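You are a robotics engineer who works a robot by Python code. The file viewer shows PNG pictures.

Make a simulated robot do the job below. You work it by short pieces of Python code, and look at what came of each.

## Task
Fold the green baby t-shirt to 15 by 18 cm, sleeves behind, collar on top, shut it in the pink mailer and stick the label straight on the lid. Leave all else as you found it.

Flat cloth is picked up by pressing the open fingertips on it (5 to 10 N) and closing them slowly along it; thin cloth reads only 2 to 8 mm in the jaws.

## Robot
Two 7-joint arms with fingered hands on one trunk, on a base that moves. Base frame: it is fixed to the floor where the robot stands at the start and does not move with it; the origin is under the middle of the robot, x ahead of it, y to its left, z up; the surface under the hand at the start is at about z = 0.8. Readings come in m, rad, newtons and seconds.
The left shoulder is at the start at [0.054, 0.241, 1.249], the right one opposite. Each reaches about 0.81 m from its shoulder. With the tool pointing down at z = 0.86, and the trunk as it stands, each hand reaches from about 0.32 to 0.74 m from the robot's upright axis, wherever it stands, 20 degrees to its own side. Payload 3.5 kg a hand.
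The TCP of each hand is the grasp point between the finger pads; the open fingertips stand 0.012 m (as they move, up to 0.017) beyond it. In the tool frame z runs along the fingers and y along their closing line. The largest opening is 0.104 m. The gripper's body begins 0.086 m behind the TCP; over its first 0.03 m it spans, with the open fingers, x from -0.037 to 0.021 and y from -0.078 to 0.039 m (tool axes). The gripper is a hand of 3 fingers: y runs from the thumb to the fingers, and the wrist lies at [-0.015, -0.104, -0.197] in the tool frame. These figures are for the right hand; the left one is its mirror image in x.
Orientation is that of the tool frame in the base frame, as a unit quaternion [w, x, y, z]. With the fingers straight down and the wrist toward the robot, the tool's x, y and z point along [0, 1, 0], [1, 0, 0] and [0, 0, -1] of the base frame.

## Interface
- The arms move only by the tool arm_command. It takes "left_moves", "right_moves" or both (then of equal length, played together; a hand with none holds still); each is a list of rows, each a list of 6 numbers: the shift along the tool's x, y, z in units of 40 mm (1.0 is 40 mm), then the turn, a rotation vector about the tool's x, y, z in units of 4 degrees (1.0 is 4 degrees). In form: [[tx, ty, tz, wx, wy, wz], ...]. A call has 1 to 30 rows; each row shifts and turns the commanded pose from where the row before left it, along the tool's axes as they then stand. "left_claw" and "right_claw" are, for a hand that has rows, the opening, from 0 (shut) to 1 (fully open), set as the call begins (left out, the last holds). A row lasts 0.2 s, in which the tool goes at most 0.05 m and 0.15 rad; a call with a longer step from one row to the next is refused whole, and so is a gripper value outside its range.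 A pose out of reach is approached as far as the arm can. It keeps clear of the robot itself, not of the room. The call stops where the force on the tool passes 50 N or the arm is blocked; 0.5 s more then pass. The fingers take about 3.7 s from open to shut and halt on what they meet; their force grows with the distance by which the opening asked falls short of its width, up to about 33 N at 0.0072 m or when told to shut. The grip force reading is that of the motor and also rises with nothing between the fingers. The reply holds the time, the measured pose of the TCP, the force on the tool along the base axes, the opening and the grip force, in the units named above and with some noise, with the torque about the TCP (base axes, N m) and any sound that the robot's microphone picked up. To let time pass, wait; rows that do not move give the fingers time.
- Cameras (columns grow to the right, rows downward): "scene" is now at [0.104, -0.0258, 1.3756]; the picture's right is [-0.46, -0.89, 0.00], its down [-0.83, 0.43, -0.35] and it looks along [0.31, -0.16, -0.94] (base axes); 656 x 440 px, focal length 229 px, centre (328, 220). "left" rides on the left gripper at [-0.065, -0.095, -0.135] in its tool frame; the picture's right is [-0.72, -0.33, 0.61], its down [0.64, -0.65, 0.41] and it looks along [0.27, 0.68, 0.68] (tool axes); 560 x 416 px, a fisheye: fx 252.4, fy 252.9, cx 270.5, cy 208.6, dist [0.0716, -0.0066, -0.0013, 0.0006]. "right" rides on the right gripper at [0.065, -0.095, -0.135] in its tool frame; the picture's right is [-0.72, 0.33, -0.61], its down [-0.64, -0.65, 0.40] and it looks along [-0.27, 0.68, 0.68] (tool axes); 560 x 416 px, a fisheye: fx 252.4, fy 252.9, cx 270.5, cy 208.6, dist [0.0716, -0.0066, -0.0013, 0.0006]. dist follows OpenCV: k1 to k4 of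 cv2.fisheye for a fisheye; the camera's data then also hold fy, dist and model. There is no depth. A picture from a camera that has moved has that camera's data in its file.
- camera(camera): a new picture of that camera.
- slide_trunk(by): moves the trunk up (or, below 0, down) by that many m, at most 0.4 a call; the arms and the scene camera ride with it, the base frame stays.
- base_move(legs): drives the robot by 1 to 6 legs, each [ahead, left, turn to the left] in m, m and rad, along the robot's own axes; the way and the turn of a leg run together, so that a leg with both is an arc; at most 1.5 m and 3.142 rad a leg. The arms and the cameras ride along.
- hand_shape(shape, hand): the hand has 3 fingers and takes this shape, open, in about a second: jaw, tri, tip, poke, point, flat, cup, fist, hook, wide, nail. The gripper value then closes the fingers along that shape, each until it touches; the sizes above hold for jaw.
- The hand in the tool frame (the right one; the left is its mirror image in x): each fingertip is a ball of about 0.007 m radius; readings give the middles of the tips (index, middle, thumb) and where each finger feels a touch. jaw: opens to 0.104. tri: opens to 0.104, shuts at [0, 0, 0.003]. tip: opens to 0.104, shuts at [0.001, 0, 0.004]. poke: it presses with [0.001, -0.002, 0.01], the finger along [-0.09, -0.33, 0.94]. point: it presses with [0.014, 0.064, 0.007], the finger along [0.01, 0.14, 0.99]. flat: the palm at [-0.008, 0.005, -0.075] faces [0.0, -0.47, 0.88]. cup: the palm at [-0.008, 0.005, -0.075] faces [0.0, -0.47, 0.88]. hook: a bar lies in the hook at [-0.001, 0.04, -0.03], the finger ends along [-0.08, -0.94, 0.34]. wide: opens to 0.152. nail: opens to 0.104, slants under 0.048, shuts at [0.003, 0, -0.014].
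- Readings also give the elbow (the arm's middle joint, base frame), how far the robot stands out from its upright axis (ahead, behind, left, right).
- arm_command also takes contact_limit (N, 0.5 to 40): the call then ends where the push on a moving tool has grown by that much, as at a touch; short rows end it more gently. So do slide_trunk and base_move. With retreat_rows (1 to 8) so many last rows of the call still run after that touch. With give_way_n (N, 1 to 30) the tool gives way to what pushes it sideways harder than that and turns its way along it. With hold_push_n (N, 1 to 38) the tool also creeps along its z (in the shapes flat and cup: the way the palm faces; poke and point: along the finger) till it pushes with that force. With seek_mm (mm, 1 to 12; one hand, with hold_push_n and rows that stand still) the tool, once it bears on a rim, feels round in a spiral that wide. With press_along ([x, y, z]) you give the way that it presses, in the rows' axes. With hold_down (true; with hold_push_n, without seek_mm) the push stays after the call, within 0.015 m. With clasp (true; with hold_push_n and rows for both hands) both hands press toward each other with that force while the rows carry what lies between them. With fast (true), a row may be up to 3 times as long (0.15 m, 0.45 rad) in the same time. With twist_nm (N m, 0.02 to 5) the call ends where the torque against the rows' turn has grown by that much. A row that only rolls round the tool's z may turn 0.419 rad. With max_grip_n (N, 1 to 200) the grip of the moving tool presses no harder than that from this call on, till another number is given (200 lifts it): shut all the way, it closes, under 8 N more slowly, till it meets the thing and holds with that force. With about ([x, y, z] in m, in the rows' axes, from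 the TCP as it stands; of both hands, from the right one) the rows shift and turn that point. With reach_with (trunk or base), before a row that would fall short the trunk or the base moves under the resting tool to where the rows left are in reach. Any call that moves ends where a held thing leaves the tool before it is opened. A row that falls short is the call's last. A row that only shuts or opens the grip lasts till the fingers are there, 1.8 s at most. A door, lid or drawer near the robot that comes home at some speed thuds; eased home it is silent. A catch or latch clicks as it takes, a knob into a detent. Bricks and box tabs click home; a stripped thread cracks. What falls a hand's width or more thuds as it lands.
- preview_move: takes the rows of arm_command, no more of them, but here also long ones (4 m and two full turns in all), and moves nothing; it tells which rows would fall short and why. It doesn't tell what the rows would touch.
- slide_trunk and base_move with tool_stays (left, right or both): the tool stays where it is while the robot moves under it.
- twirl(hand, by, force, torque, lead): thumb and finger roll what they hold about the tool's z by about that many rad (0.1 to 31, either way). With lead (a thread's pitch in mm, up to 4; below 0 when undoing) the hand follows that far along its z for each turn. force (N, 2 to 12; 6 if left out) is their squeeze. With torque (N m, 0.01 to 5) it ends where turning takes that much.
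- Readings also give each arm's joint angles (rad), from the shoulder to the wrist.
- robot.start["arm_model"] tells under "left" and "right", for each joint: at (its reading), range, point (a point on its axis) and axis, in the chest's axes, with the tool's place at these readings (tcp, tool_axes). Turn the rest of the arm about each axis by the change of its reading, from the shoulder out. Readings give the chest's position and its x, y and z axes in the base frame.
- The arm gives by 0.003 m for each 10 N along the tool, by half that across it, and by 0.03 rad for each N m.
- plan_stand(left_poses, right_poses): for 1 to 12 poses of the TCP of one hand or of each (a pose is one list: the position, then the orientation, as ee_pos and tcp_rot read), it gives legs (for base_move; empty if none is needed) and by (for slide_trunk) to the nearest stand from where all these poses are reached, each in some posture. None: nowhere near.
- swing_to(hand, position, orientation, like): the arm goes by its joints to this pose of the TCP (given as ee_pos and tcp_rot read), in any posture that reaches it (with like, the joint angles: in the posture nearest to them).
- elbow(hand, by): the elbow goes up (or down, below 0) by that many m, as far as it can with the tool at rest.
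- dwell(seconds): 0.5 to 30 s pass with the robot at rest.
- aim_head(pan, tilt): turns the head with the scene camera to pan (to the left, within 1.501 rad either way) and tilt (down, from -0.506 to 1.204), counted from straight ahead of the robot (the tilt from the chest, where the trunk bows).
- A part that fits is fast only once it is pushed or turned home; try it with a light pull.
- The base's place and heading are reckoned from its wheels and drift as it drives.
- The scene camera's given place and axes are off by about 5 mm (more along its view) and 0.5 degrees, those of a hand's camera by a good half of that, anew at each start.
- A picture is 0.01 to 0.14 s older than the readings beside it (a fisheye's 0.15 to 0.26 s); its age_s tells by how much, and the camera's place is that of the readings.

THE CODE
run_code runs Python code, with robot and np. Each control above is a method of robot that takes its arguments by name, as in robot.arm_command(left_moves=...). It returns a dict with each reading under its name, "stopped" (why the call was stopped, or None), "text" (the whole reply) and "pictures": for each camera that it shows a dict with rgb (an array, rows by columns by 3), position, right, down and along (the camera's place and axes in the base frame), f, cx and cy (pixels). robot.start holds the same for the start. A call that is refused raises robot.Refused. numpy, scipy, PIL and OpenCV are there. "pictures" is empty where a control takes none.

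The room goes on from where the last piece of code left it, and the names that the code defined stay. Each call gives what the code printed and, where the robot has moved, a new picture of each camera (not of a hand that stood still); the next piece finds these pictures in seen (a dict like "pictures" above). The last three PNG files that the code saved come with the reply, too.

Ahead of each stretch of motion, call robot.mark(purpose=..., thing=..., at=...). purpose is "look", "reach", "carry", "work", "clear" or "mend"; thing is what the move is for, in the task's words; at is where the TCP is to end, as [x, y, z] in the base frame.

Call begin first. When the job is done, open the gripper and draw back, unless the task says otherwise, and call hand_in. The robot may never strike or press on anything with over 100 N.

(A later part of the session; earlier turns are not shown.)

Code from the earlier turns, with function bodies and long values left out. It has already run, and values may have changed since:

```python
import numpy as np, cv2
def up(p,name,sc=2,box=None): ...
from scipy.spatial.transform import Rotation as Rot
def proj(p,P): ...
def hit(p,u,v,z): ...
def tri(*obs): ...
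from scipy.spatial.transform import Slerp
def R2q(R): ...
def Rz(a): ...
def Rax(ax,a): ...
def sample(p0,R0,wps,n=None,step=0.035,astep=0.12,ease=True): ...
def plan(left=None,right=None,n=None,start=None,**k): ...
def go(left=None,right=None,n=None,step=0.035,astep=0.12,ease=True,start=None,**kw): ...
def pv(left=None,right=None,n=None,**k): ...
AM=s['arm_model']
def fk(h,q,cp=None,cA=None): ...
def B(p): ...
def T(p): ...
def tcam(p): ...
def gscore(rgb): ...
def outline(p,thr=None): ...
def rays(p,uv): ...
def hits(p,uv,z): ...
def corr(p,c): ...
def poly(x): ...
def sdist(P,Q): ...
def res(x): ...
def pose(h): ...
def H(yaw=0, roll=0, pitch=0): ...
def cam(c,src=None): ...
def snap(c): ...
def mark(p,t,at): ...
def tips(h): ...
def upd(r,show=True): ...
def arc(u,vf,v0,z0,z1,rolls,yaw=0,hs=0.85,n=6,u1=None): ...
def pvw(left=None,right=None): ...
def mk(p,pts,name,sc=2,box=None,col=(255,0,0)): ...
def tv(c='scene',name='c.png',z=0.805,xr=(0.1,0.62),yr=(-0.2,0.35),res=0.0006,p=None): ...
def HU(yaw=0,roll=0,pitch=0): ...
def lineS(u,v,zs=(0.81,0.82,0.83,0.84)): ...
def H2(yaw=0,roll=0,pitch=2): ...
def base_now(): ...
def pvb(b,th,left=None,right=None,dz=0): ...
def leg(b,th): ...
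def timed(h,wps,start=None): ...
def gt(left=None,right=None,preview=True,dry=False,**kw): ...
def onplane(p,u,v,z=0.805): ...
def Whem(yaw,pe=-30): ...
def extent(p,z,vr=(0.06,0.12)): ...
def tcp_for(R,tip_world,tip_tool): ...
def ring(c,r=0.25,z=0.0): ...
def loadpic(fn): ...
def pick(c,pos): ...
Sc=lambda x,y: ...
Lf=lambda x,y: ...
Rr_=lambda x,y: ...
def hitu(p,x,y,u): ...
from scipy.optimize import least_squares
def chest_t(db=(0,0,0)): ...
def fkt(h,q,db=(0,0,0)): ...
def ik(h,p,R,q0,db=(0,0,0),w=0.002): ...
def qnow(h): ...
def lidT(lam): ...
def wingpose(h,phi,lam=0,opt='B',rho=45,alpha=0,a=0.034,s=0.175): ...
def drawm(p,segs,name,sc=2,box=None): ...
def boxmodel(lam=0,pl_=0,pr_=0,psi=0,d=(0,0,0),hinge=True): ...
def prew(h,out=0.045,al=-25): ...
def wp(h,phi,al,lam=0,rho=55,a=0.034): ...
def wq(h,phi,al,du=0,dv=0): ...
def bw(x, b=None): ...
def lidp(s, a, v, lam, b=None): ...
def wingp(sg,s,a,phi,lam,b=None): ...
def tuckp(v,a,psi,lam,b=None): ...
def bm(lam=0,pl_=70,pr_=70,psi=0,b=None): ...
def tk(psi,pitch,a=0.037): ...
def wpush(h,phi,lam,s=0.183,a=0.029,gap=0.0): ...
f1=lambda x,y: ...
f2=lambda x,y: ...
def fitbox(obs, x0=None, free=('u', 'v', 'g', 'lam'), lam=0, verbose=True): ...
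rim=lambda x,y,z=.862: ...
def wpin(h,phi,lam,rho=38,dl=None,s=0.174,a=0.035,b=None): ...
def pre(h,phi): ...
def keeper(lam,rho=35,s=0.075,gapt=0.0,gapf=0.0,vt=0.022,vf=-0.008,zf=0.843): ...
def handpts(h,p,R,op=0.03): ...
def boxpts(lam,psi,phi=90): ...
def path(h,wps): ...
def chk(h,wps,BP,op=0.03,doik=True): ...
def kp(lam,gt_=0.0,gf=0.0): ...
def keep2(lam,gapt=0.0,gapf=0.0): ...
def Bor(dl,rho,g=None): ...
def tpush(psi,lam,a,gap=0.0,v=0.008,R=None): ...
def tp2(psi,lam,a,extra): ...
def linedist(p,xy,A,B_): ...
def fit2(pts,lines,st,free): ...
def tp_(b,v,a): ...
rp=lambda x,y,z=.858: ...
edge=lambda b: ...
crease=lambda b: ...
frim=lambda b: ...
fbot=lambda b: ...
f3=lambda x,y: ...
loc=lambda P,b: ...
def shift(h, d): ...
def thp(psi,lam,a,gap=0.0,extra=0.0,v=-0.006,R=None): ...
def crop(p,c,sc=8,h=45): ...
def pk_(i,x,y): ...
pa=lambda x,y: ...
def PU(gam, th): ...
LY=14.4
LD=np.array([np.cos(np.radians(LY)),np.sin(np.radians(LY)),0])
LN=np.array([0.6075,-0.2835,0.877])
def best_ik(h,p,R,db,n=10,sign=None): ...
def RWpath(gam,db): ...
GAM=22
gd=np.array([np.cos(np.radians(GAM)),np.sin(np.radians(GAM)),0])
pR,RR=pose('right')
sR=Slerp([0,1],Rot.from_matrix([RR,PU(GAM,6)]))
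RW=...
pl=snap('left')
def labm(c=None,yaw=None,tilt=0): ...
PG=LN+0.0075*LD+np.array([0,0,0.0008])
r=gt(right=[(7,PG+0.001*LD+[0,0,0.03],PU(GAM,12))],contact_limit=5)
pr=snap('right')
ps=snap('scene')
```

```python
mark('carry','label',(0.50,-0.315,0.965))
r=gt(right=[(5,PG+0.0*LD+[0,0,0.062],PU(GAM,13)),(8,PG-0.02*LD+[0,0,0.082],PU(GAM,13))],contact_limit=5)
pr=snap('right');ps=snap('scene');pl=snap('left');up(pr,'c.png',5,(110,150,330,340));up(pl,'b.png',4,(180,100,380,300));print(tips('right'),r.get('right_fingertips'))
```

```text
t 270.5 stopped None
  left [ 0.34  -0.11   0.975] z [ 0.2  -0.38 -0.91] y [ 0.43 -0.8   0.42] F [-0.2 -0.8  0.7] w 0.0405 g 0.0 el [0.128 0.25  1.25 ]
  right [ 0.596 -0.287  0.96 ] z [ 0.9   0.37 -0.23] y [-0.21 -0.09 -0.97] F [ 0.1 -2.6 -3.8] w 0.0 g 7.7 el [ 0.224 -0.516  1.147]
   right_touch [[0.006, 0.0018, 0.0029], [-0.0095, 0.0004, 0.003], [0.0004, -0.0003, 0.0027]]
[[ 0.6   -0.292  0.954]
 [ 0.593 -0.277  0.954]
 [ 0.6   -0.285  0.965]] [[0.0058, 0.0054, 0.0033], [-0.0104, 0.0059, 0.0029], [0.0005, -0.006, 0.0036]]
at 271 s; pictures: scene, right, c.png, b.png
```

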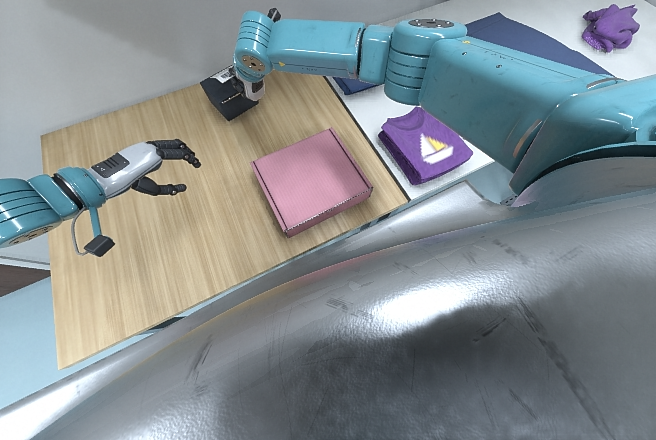

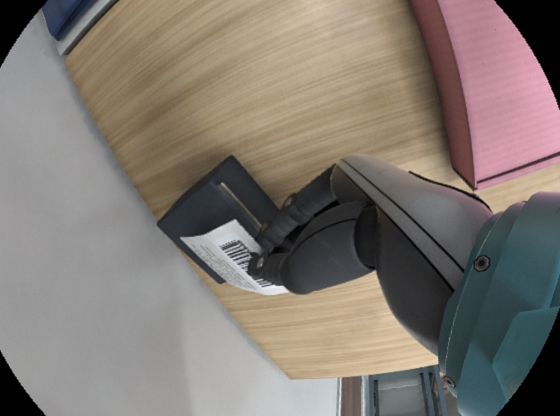

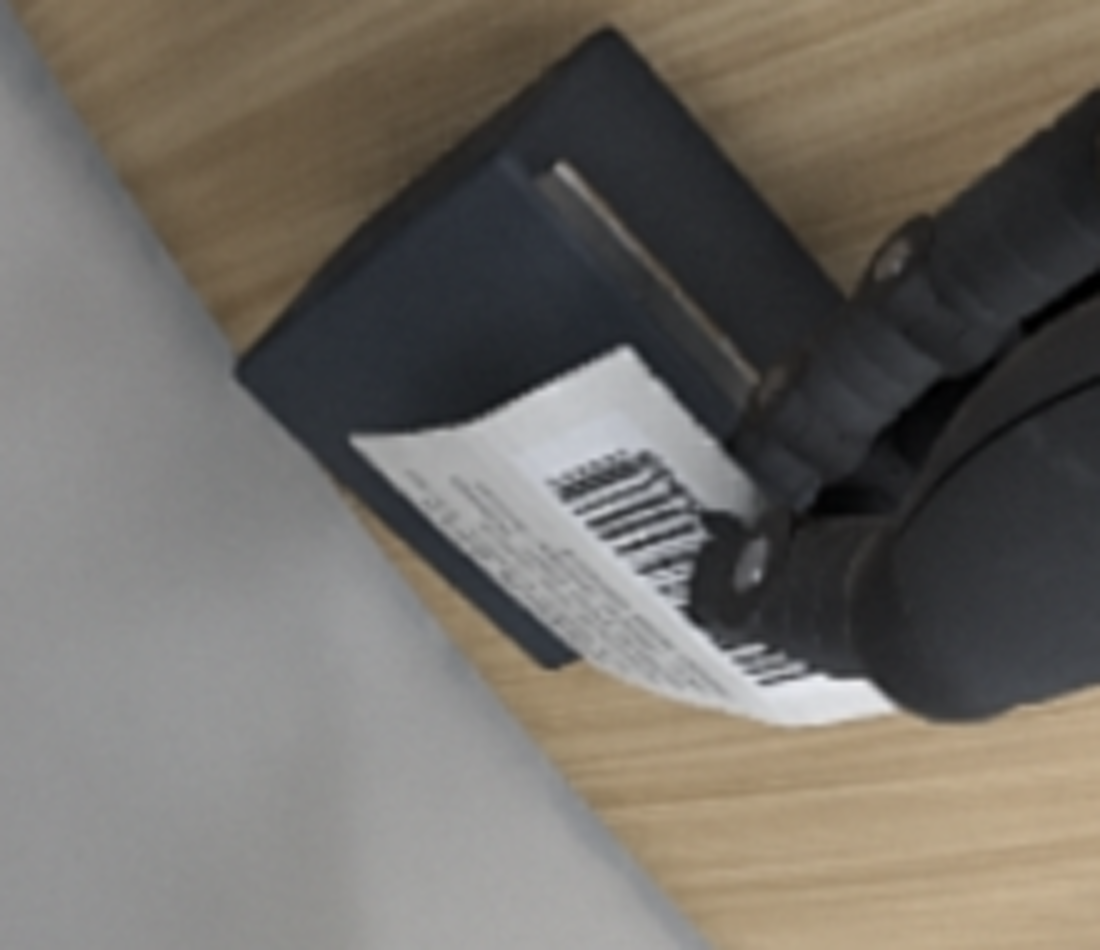

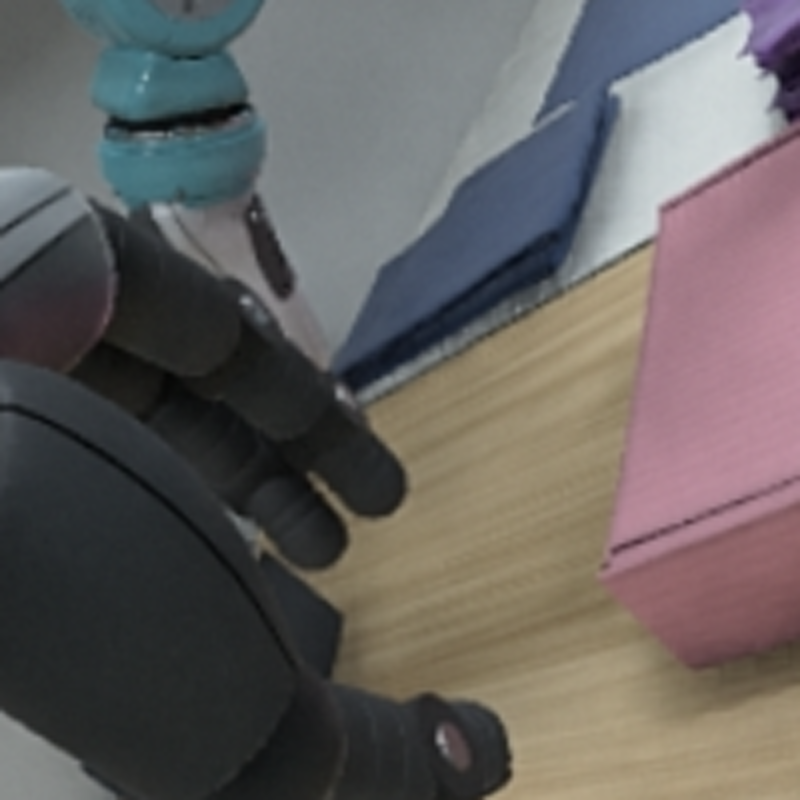

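```python
tv('scene','a.png',0.86,(0.16,0.45),(-0.52,-0.20),0.0003,p=ps)
tv('left','b.png',0.86,(0.16,0.45),(-0.52,-0.20),0.0003,p=pl)
def darkline(p,z,u0,u1,v0,w=0.008):
    us=np.linspace(u0,u1,40);vs=np.linspace(-w,w,81);out=[]
    g_=cv2.cvtColor(p['rgb'],cv2.COLOR_RGB2GRAY).astype(np.float32)
    for u in us:
        vc=v0(u);P=np.stack([np.full_like(vs,u),vc+vs,np.full_like(vs,z)],-1);uv=proj(p,P).astype(np.float32)
        I=cv2.remap(g_,uv[None,:,0],uv[None,:,1],cv2.INTER_CUBIC)[0];wt=np.maximum(np.percentile(I,40)-I,0)**2
        out.append(vc+(wt*vs).sum()/wt.sum())
    c=np.polyfit(us-0.3,out,1);return c[1],np.degrees(np.arctan(c[0])),np.std(np.polyval(c,us-0.3)-out)
for nm,p in(('scene',ps),('left',pl)):
    for sg in(1,-1): print(nm,sg,darkline(p,0.859,0.205,0.395,lambda u:-0.3565+sg*0.1135+(u-0.3)*0.035))
```

```text
scene 1 (-0.24150384176569664, 1.5627330256868448, 0.0001449497649202414)
scene -1 (-0.47125142667111447, 1.3319340608696617, 0.00012654180181384726)
left 1 (-0.24074180743007445, -1.093206666365063, 0.0015858841115730412)
left -1 (-0.4749802861067164, 0.7785514691368407, 0.0003337471876429493)
at 271 s; pictures: a.png, b.png
```

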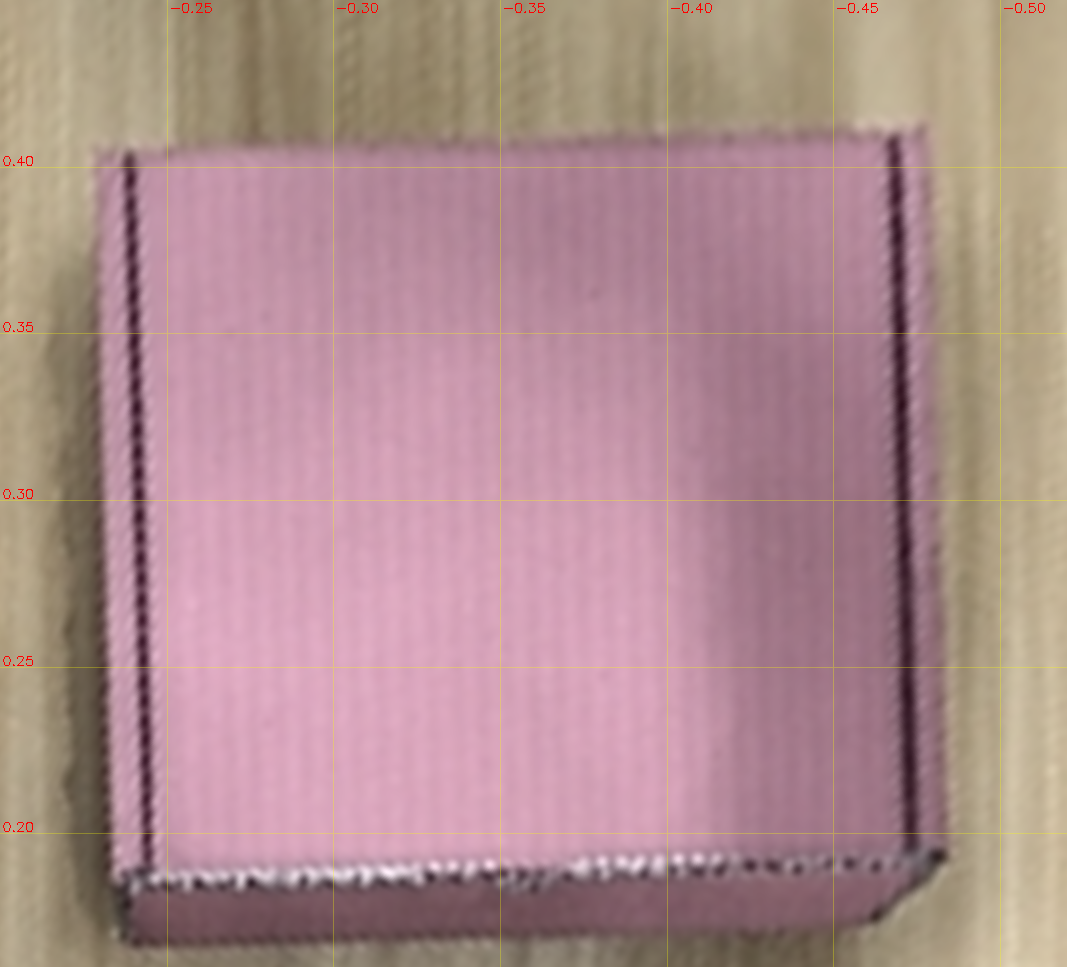

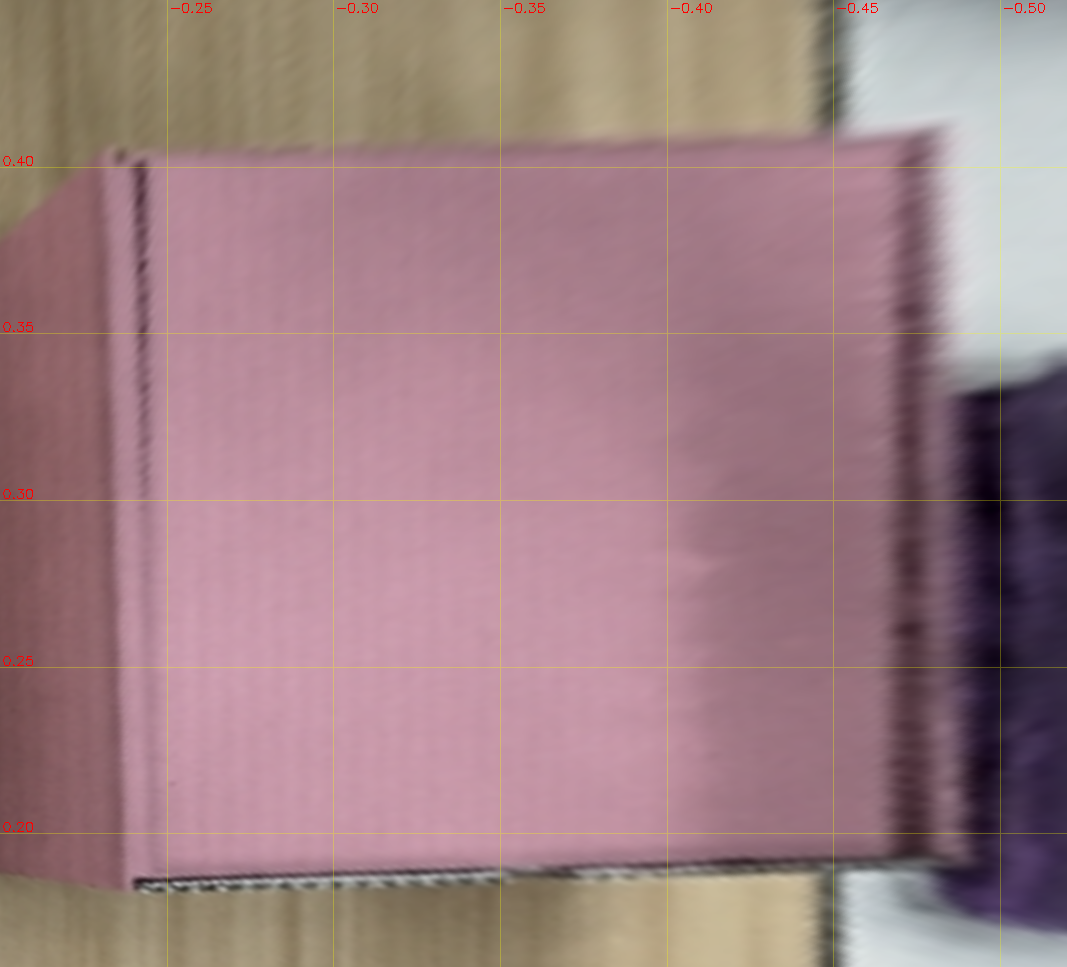

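```python
BX=dict(u=0.407,v=-0.3537,g=1.5); LC=np.array([0.298,-0.3565,0.8595])
Rrel=Rz(-LY)@PU(GAM,6)
def LR(yaw,tilt): return Rz(yaw)@Rax([0,1,0],tilt)@Rrel
def onlid(du,dv,z): return LC*[1,1,0]+Rz(BX['g'])@np.array([du,dv,0])+[0,0,z]
HP=H(-88.5,0,0)
mark('carry','label',onlid(-0.028,0,0.945))
RW=[(5,(0.46,-0.325,0.968),LR(8,6)),(12,onlid(-0.028,0,0.948),LR(1.5,6))]
LW=[(12,(0.375,-0.245,0.935),H(-86,0,8))]
chk('right',RW,boxpts(90,90),op=0.0)
r=gt(left=LW,right=RW,left_claw=0.23)
pr=snap('right');ps=snap('scene');pl=snap('left');up(pr,'c.png',5,(110,150,330,340));up(pl,'b.png',2);up(ps,'a.png',8,(250,115,390,240));print(tips('right'),qnow('right'))
```

```text
1 [ 0.586 -0.29   0.961] box 0.118 (6) low 0.928 err 0.000 [ 1.29  0.28 -1.41  1.15 -2.33  0.87  0.66] el [ 0.22 -0.53  1.14]
2 [ 0.561 -0.297  0.963] box 0.102 (6) low 0.930 err 0.000 [ 1.26  0.36 -1.41  1.33 -2.42  0.94  0.79] el [ 0.21 -0.55  1.14]
3 [ 0.527 -0.307  0.965] box 0.087 (6) low 0.932 err 0.000 [ 1.23  0.45 -1.41  1.53 -2.5   1.03  0.91] el [ 0.2  -0.58  1.13]
4 [ 0.491 -0.317  0.967] box 0.082 (6) low 0.934 err 0.000 [ 1.19  0.53 -1.4   1.72 -2.57  1.11  1.02] el [ 0.19 -0.6   1.13]
5 [ 0.46  -0.325  0.968] box 0.078 (4) low 0.934 err 0.000 [ 1.15  0.59 -1.41  1.87 -2.63  1.18  1.11] el [ 0.18 -0.61  1.12]
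6 [ 0.43  -0.331  0.967] box 0.076 (4) low 0.933 err 0.000 [ 1.12  0.63 -1.42  1.99 -2.69  1.25  1.18] el [ 0.17 -0.63  1.12]
7 [ 0.395 -0.337  0.964] box 0.073 (4) low 0.930 err 0.000 [ 1.07  0.67 -1.43  2.12 -2.75  1.33  1.25] el [ 0.16 -0.64  1.11]
8 [ 0.359 -0.343  0.96 ] box 0.069 (4) low 0.926 err 0.000 [ 1.11  0.71 -1.55  2.24 -2.81  1.38  1.38] el [ 0.15 -0.65  1.12]
9 [ 0.325 -0.349  0.956] box 0.065 (4) low 0.922 err 0.001 [ 1.54  0.62 -2.09  2.35 -2.81  1.35  1.85] el [ 0.2  -0.63  1.21]
10 [ 0.297 -0.353  0.952] box 0.061 (4) low 0.918 err 0.002 [ 1.86  0.32 -2.49  2.42 -2.81  1.31  2.35] el [ 0.23 -0.55  1.28]
11 [ 0.277 -0.356  0.949] box 0.058 (4) low 0.915 err 0.003 [ 1.85  0.26 -2.52  2.46 -2.81  1.39  2.44] el [ 0.24 -0.53  1.28]
12 [ 0.27  -0.357  0.948] box 0.057 (4) low 0.914 err 0.004 [ 1.82  0.24 -2.52  2.46 -2.81  1.44  2.47] el [ 0.24 -0.52  1.27]
t 273.5 stopped None
  left [ 0.374 -0.245  0.935] z [ 0.01 -0.14 -0.99] y [ 0.07 -0.99  0.14] F [-0.   0.1  0.2] w 0.0228 g 0.1 el [0.24  0.028 1.311]
  right [ 0.27  -0.357  0.948] z [ 0.96  0.16 -0.21] y [-0.21 -0.02 -0.98] F [ 0.  -3.2 -4.4] w 0.0 g 7.2 el [ 0.234 -0.557  1.253]
   right_touch [[0.0067, 0.001, 0.0033], [-0.0099, -0.0003, 0.0037], [-0.0006, 0.0004, 0.003]]
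[[ 0.273 -0.363  0.942]
 [ 0.27  -0.347  0.942]
 [ 0.275 -0.357  0.953]] [ 1.756  0.351 -2.456  2.484 -2.862  1.461  2.346]
at 274 s; pictures: scene, right, left, c.png, b.png, a.png
```

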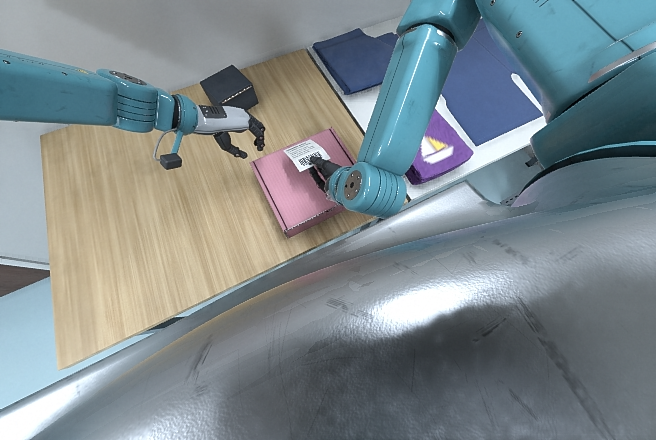

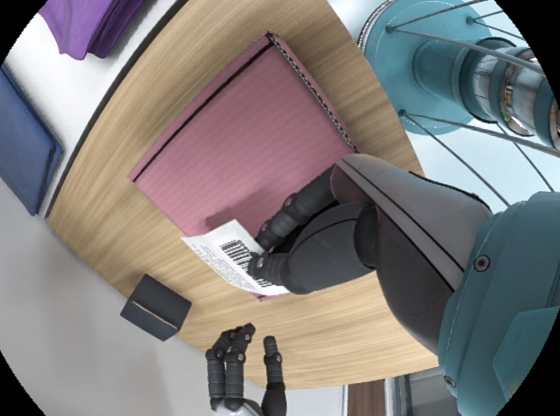

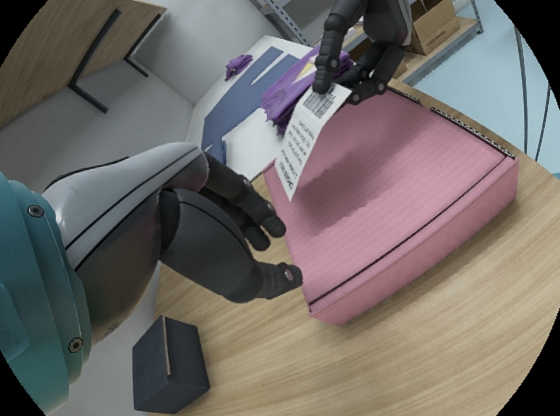

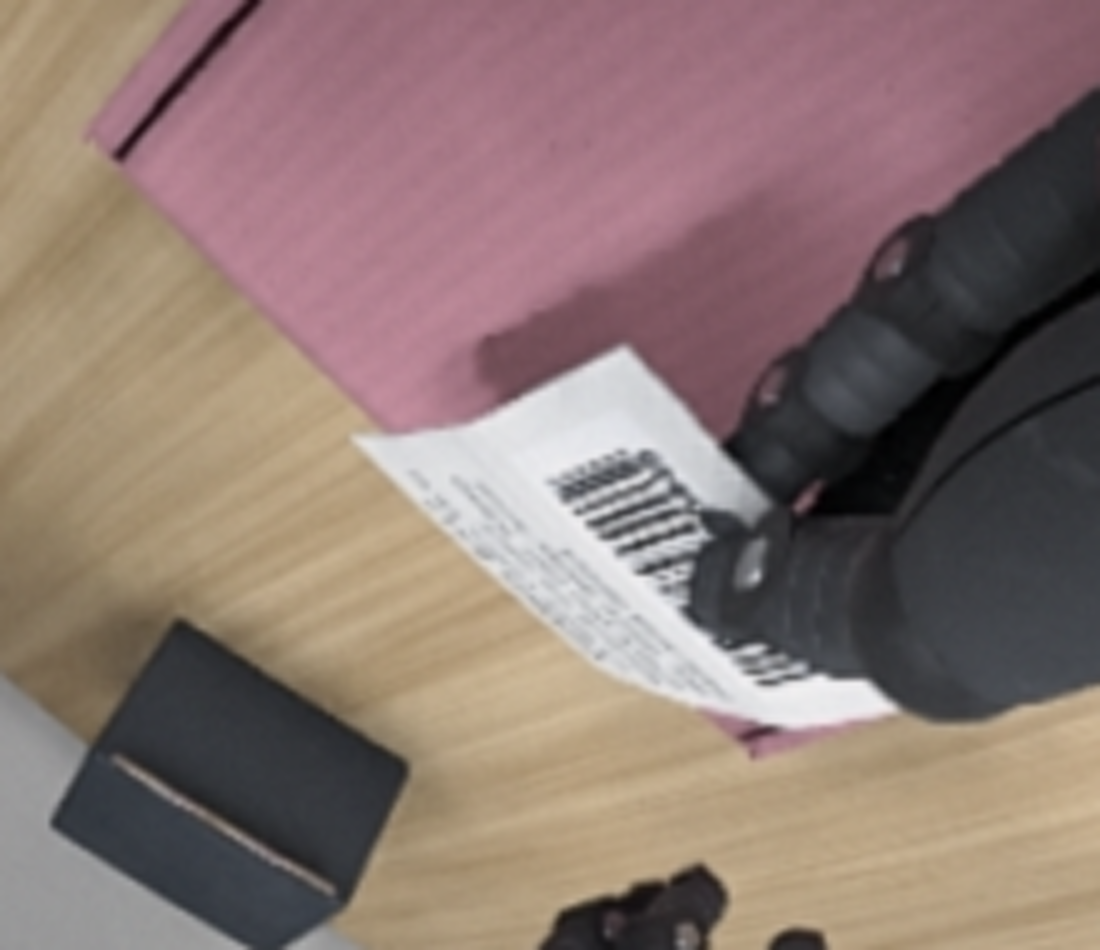

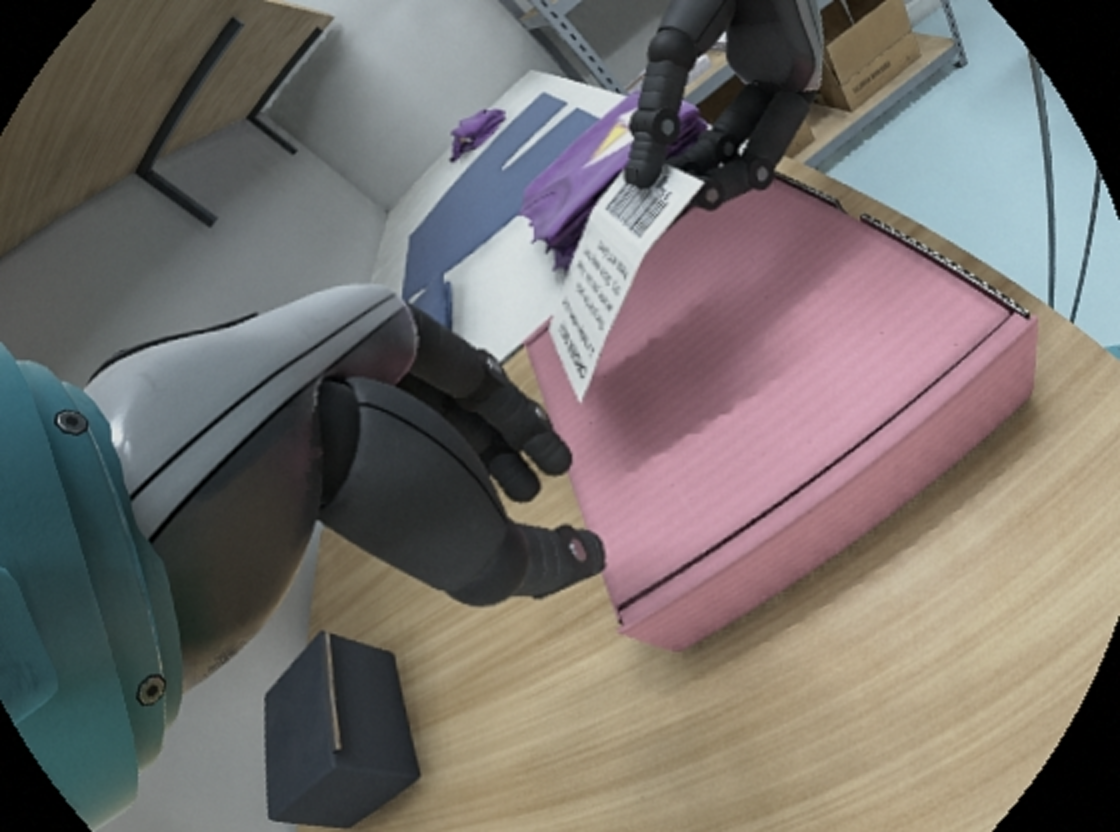

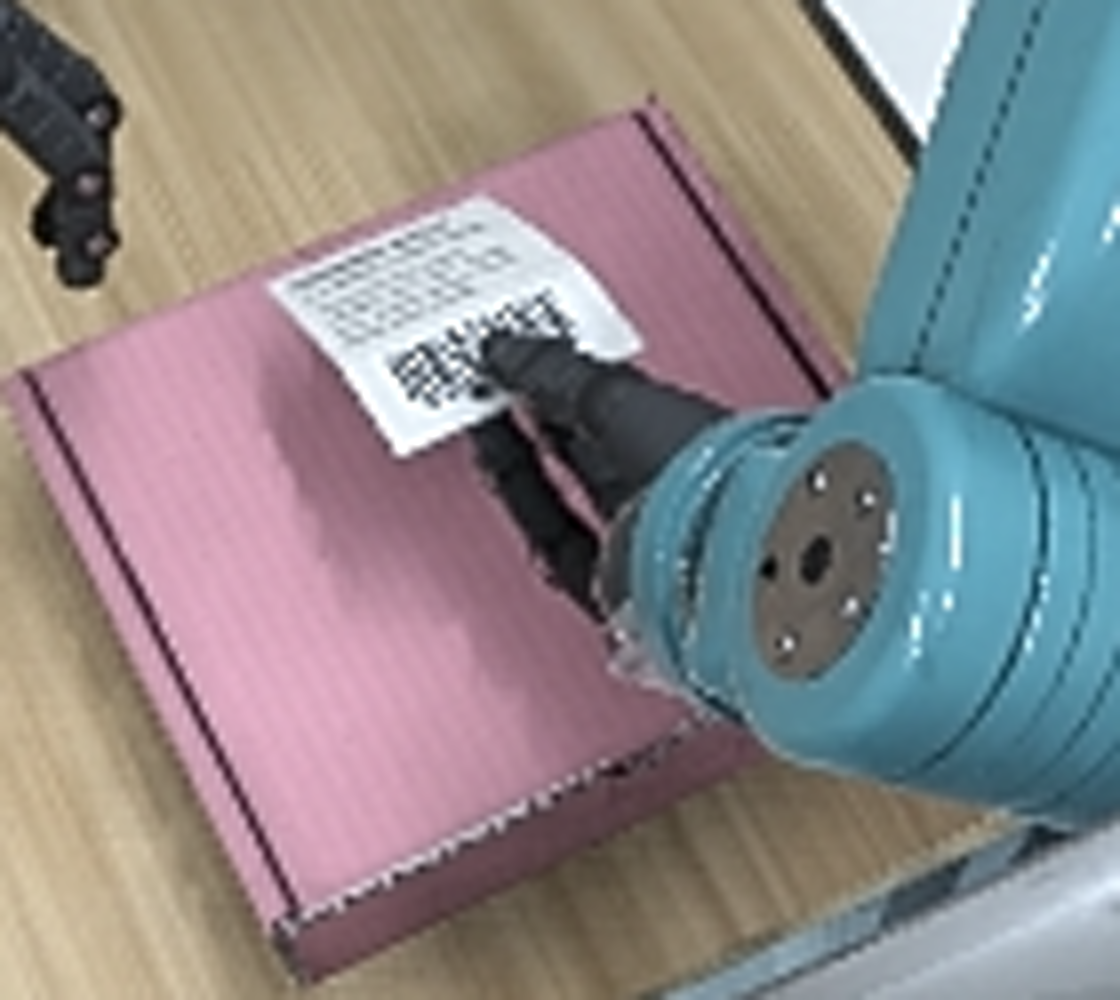

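```python
fs=lambda x,y:(ps,250+(x+.5)/8-.5,115+(y+.5)/8-.5); fr=lambda x,y:(pr,110+(x+.5)/5-.5,150+(y+.5)/5-.5); fl=lambda x,y:(pl,(x+.5)/2-.5,(y+.5)/2-.5)
C={}
for nm,ob in dict(FL=[fs(264,285),fl(581,402)],FR=[fs(480,194),fr(352,436),fl(548,333)],NL=[fs(398,458),fl(704,181)],NR=[fs(643,350),fr(626,345)]).items():
    C[nm],e=tri(*ob);print(nm,C[nm],e)
for a,b_ in(('NL','NR'),('FL','FR'),('NL','FL'),('NR','FR')):
    d=C[b_]-C[a];print(a,b_,round(np.linalg.norm(d),4),np.degrees(np.arctan2(d[1],d[0])).round(1),d[2].round(4))
for z in(0.885,0.895,0.905):
    a,b_=hit(*fs(264,285),z),hit(*fs(480,194),z);d=b_-a;print(z,a,b_,np.linalg.norm(d).round(4),np.degrees(np.arctan2(d[1],d[0])).round(1))
for z in(0.945,0.95):
    a,b_=hit(*fs(398,458),z),hit(*fs(643,350),z);d=b_-a;print(z,a,b_,np.linalg.norm(d).round(4),np.degrees(np.arctan2(d[1],d[0])).round(1))
r=pvw(right=[(onlid(-0.03,0,0.92),LR(1.5,8)),(onlid(-0.042,0,0.90),LR(1.5,14)),(onlid(-0.047,0,0.886),LR(1.5,20)),(onlid(-0.075,0,0.89),LR(1.5,20)),(onlid(-0.07,-0.1,0.89),LR(12,25))])
```

```text
FL [ 0.361 -0.316  0.908] [0.1, 0.2]
FR [ 0.366 -0.39   0.904] [0.5, 1.1, 0.4]
NL [ 0.26  -0.321  0.952] [0.1, 0.2]
NR [ 0.262 -0.396  0.95 ] [0.0, 0.1]
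NL NR 0.0746 -88.5 -0.0016
FL FR 0.0742 -86.5 -0.0041
NL FL 0.111 2.6 -0.0441
NR FR 0.1145 2.9 -0.0466
0.885 [ 0.38  -0.319  0.885] [ 0.381 -0.397  0.885] 0.0776 -89.1
0.895 [ 0.372 -0.318  0.895] [ 0.373 -0.394  0.895] 0.076 -89.1
0.905 [ 0.364 -0.317  0.905] [ 0.365 -0.391  0.905] 0.0744 -89.1
0.945 [ 0.264 -0.322  0.945] [ 0.265 -0.397  0.945] 0.0754 -89.2
0.95 [ 0.261 -0.321  0.95 ] [ 0.262 -0.396  0.95 ] 0.0745 -89.2
every row is in reach
right fingertips at the last pose, as now bent (base frame): [[0.153, -0.495, 0.884], [0.15, -0.48, 0.885], [0.158, -0.489, 0.894]]
at 274 s; pictures: scene
```

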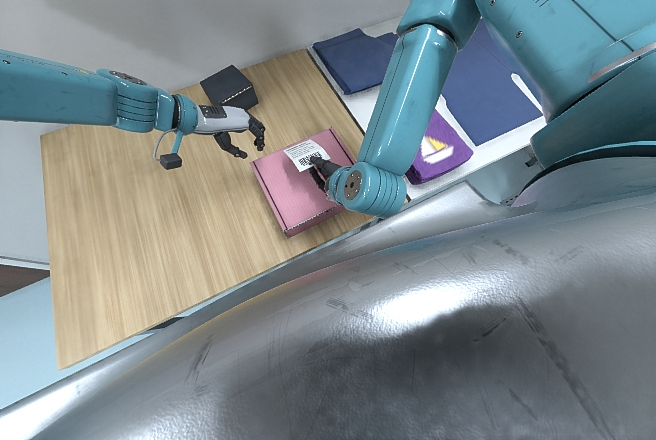

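```python
YW=0.9
mark('carry','label',onlid(-0.046,0,0.888))
RW=[(4,onlid(-0.0365,0,0.914),LR(YW,6)),(7,onlid(-0.0365,0,0.9015),LR(YW,6.5)),(9,onlid(-0.0415,0,0.8945),LR(YW,13)),(12,onlid(-0.046,0,0.8885),LR(YW,20))]
chk('right',RW,boxpts(90,90)+[0,0,0.0025],op=0.0,doik=False)
r=gt(right=RW)
pr=snap('right');ps=snap('scene');pl=snap('left');up(pr,'c.png',5,(110,150,330,340));up(pl,'b.png',4,(220,50,500,290));tv('scene','a.png',0.86,(0.16,0.45),(-0.52,-0.20),0.0003,p=ps);print(tips('right'),qnow('right'))
```

```text
1 [ 0.269 -0.357  0.943] box 0.050 (4) low 0.910 
2 [ 0.266 -0.357  0.934] box 0.040 (4) low 0.900 
3 [ 0.263 -0.357  0.922] box 0.029 (4) low 0.889 
4 [ 0.262 -0.357  0.914] box 0.021 (4) low 0.880 
5 [ 0.262 -0.357  0.909] box 0.017 (4) low 0.875 
6 [ 0.262 -0.357  0.905] box 0.013 (4) low 0.872 
7 [ 0.262 -0.357  0.901] box 0.009 (4) low 0.868 
8 [ 0.259 -0.358  0.898] box 0.007 (4) low 0.866 
9 [ 0.257 -0.358  0.894] box 0.006 (4) low 0.865 
10 [ 0.255 -0.358  0.892] box 0.006 (4) low 0.864 
11 [ 0.253 -0.358  0.889] box 0.005 (4) low 0.864 
12 [ 0.252 -0.358  0.888] box 0.005 (4) low 0.865 
right hand would fall short: row 4 (row 4: joint 3, 5 at its end (1 is at the shoulder); short by 0.01 m and 0.017 rad; another posture of the arm reaches the last pose; with reach_with the robot looks for a place from which the rows are in reach)
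right fingertips at the last pose, as now bent (base frame): [[0.19, -0.4, 0.882], [0.191, -0.384, 0.883], [0.196, -0.395, 0.893]]
Traceback (most recent call last):
  File "code130", line 5, in <module>
    r=gt(right=RW)
  File "code27", line 16, in gt
    if 'every row is in reach' not in r['text']: print(r['text']);raise SystemExit('short')
                                                                  ^^^^^^^^^^^^^^^^^^^^^^^^^
SystemExit: short
at 274 s; pictures: scene
```

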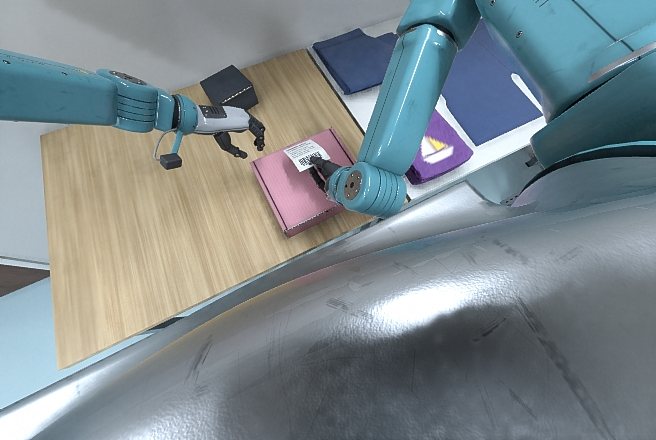

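```python
def ikm(h,p,R,q0,db):
    rg=np.array(AM[h]['range'])
    def res(q):
        a,b_,_=fkt(h,q,db); m=np.minimum(q-rg[:,0],rg[:,1]-q)
        return np.r_[a-p,0.15*Rot.from_matrix(b_@R.T).as_rotvec(),0.003*np.maximum(0.6-m,0)]
    o=least_squares(res,np.clip(q0,rg[:,0]+.03,rg[:,1]-.03),bounds=(rg[:,0]+.01,rg[:,1]-.01));return o.x,np.linalg.norm(o.fun[:6]),np.minimum(o.x-rg[:,0],rg[:,1]-o.x).min()
for db in((0,0,0),(0,0,0.08),(-0.07,0,0),(-0.07,-0.06,0),(-0.10,-0.04,0),(0,-0.08,0)):
    print(db)
    for p,R in((onlid(-0.0365,0,0.914),LR(YW,6)),(onlid(-0.046,0,0.8885),LR(YW,20)),(onlid(-0.07,0,0.89),LR(YW,20)),(onlid(-0.06,-0.1,0.88),LR(12,30))):
        q,e,m=ikm('right',p,R,qnow('right'),db);print('   R err %.3f m %.2f'%(e,m),q.round(2))
    for p in(onlid(0.04,-0.01,0.872),onlid(-0.06,-0.01,0.872)):
        q,e,m=ikm('left',p,H(-88,0,0),qnow('left'),db);print('   L err %.3f m %.2f'%(e,m),q.round(2))
```

```text
(0, 0, 0)
   R err 0.004 m 0.01 [ 1.73  0.19 -2.56  2.4  -2.85  1.47  2.52]
   R err 0.000 m 0.12 [ 1.32  0.64 -2.04  2.37 -2.75  1.41  1.85]
   R err 0.000 m 0.07 [ 1.3   0.62 -2.08  2.43 -2.79  1.47  1.91]
   R err 0.000 m 0.11 [ 0.69  1.17 -1.26  2.4  -2.46  1.21  0.96]
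   L err 0.000 m 0.35 [ 1.49 -0.06 -1.98  1.13 -1.19  0.54  2.57]
   L err 0.000 m 0.50 [ 1.13  0.1  -1.57  1.58  1.07 -0.88 -0.05]
(0, 0, 0.08)
   R err 0.017 m 0.01 [ 1.51  0.15 -2.56  2.14 -2.85  1.42  2.47]
   R err 0.002 m 0.01 [ 1.53  0.26 -2.56  2.13 -2.85  1.14  2.38]
   R err 0.004 m 0.01 [ 1.5   0.24 -2.56  2.19 -2.85  1.22  2.41]
   R err 0.000 m 0.24 [ 0.38  1.03 -1.09  2.17 -2.63  1.1   0.83]
   L err 0.000 m 0.29 [ 1.1  -0.11 -1.57  0.84 -1.59  0.72  2.37]
   L err 0.000 m 0.46 [ 0.96  0.06 -1.57  1.37  1.03 -0.77 -0.23]
(-0.07, 0, 0)
   R err 0.001 m 0.01 [ 1.77  0.33 -2.5   2.23 -2.85  1.22  2.33]
   R err 0.000 m 0.27 [ 1.42  0.63 -2.    2.17 -2.59  1.21  1.72]
   R err 0.000 m 0.22 [ 1.39  0.65 -2.01  2.25 -2.64  1.28  1.76]
   R err 0.000 m 0.34 [ 1.45  1.04 -1.97  2.17 -2.27  0.95  1.05]
   L err 0.000 m 0.15 [ 1.3  -0.25 -1.57  0.49 -1.26  0.89  2.12]
   L err 0.000 m 0.23 [ 1.55 -0.05 -2.06  1.28 -1.3   0.45  2.77]
(-0.07, -0.06, 0)
   R err 0.000 m 0.07 [ 1.5   0.34 -2.15  2.13 -2.79  1.39  2.03]
   R err 0.000 m 0.34 [ 1.46  0.4  -2.03  2.07 -2.52  1.25  1.84]
   R err 0.000 m 0.30 [ 1.45  0.4  -2.04  2.15 -2.56  1.31  1.9 ]
   R err 0.000 m 0.35 [ 1.45  0.84 -1.97  2.16 -2.31  1.03  1.25]
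   L err 0.000 m 0.42 [ 1.3   0.02 -1.57  0.86 -1.34  0.86  2.24]
   L err 0.000 m 0.33 [ 1.68  0.07 -2.24  1.47 -1.1   0.29  2.65]
(-0.1, -0.04, 0)
   R err 0.000 m 0.06 [ 1.48  0.45 -2.09  2.08 -2.8   1.29  1.91]
   R err 0.000 m 0.37 [ 1.47  0.47 -2.01  2.01 -2.49  1.17  1.73]
   R err 0.000 m 0.33 [ 1.46  0.48 -2.02  2.09 -2.53  1.23  1.79]
   R err 0.000 m 0.45 [ 1.48  0.87 -1.97  2.06 -2.21  0.96  1.11]
   L err 0.001 m 0.11 [ 1.32 -0.29 -1.59  0.25 -1.09  0.97  1.88]
   L err 0.000 m 0.43 [ 1.53  0.06 -2.02  1.26 -1.19  0.5   2.57]
(0, -0.08, 0)
   R err 0.000 m 0.12 [ 1.55  0.1  -2.29  2.25 -2.75  1.57  2.33]
   R err 0.000 m 0.28 [ 1.44  0.27 -2.1   2.22 -2.58  1.43  2.07]
   R err 0.000 m 0.24 [ 1.46  0.22 -2.16  2.27 -2.59  1.47  2.18]
   R err 0.000 m 0.14 [ 1.33  0.82 -1.97  2.37 -2.5   1.2   1.45]
   L err 0.000 m 0.47 [ 1.55  0.18 -2.04  1.38 -1.19  0.48  2.53]
   L err 0.000 m 0.60 [ 1.47  0.3  -1.97  1.81  1.18 -0.54  0.13]
at 274 s; pictures: none, as the robot has not moved
```

```python
mark('carry','label',onlid(-0.044,0,0.8885))
RW=[(4,onlid(-0.0275,0,0.931),LR(YW,20))]
full=RW+[(6,onlid(-0.0275,0,0.9185),LR(YW,20)),(8,onlid(-0.036,0,0.9045),LR(YW,20)),(10,onlid(-0.0415,0,0.8945),LR(YW,20)),(12,onlid(-0.044,0,0.8885),LR(YW,20)),(15,onlid(-0.066,0,0.892),LR(YW,22))]
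gt(right=full,dry=True)
r=gt(right=RW)
pr=snap('right');ps=snap('scene');pl=snap('left');up(pr,'c.png',5,(110,150,330,340));up(pl,'b.png',4,(220,50,500,290));up(ps,'a.png',8,(250,115,390,240));print(tips('right'),qnow('right'))
```

```text
ok 15
t 274.8 stopped None
  left [ 0.375 -0.245  0.935] z [ 0.01 -0.14 -0.99] y [ 0.07 -0.99  0.14] F [ 0.1 -0.1  0.5] w 0.0228 g 0.0 el [0.24  0.028 1.311]
  right [ 0.271 -0.357  0.932] z [ 0.89  0.14 -0.43] y [-0.44 -0.02 -0.9 ] F [ 0.1 -2.8 -4. ] w 0.0 g 6.8 el [ 0.22  -0.593  1.257]
   right_touch [[0.0059, 0.0013, 0.0031], [-0.0107, -0.0001, 0.0032], [-0.0003, 0.0, 0.0035]]
[[ 0.272 -0.363  0.925]
 [ 0.269 -0.347  0.925]
 [ 0.276 -0.357  0.935]] [ 1.761  0.487 -2.295  2.417 -2.552  1.234  2.1  ]
at 275 s; pictures: scene, right, c.png, b.png, a.png
```

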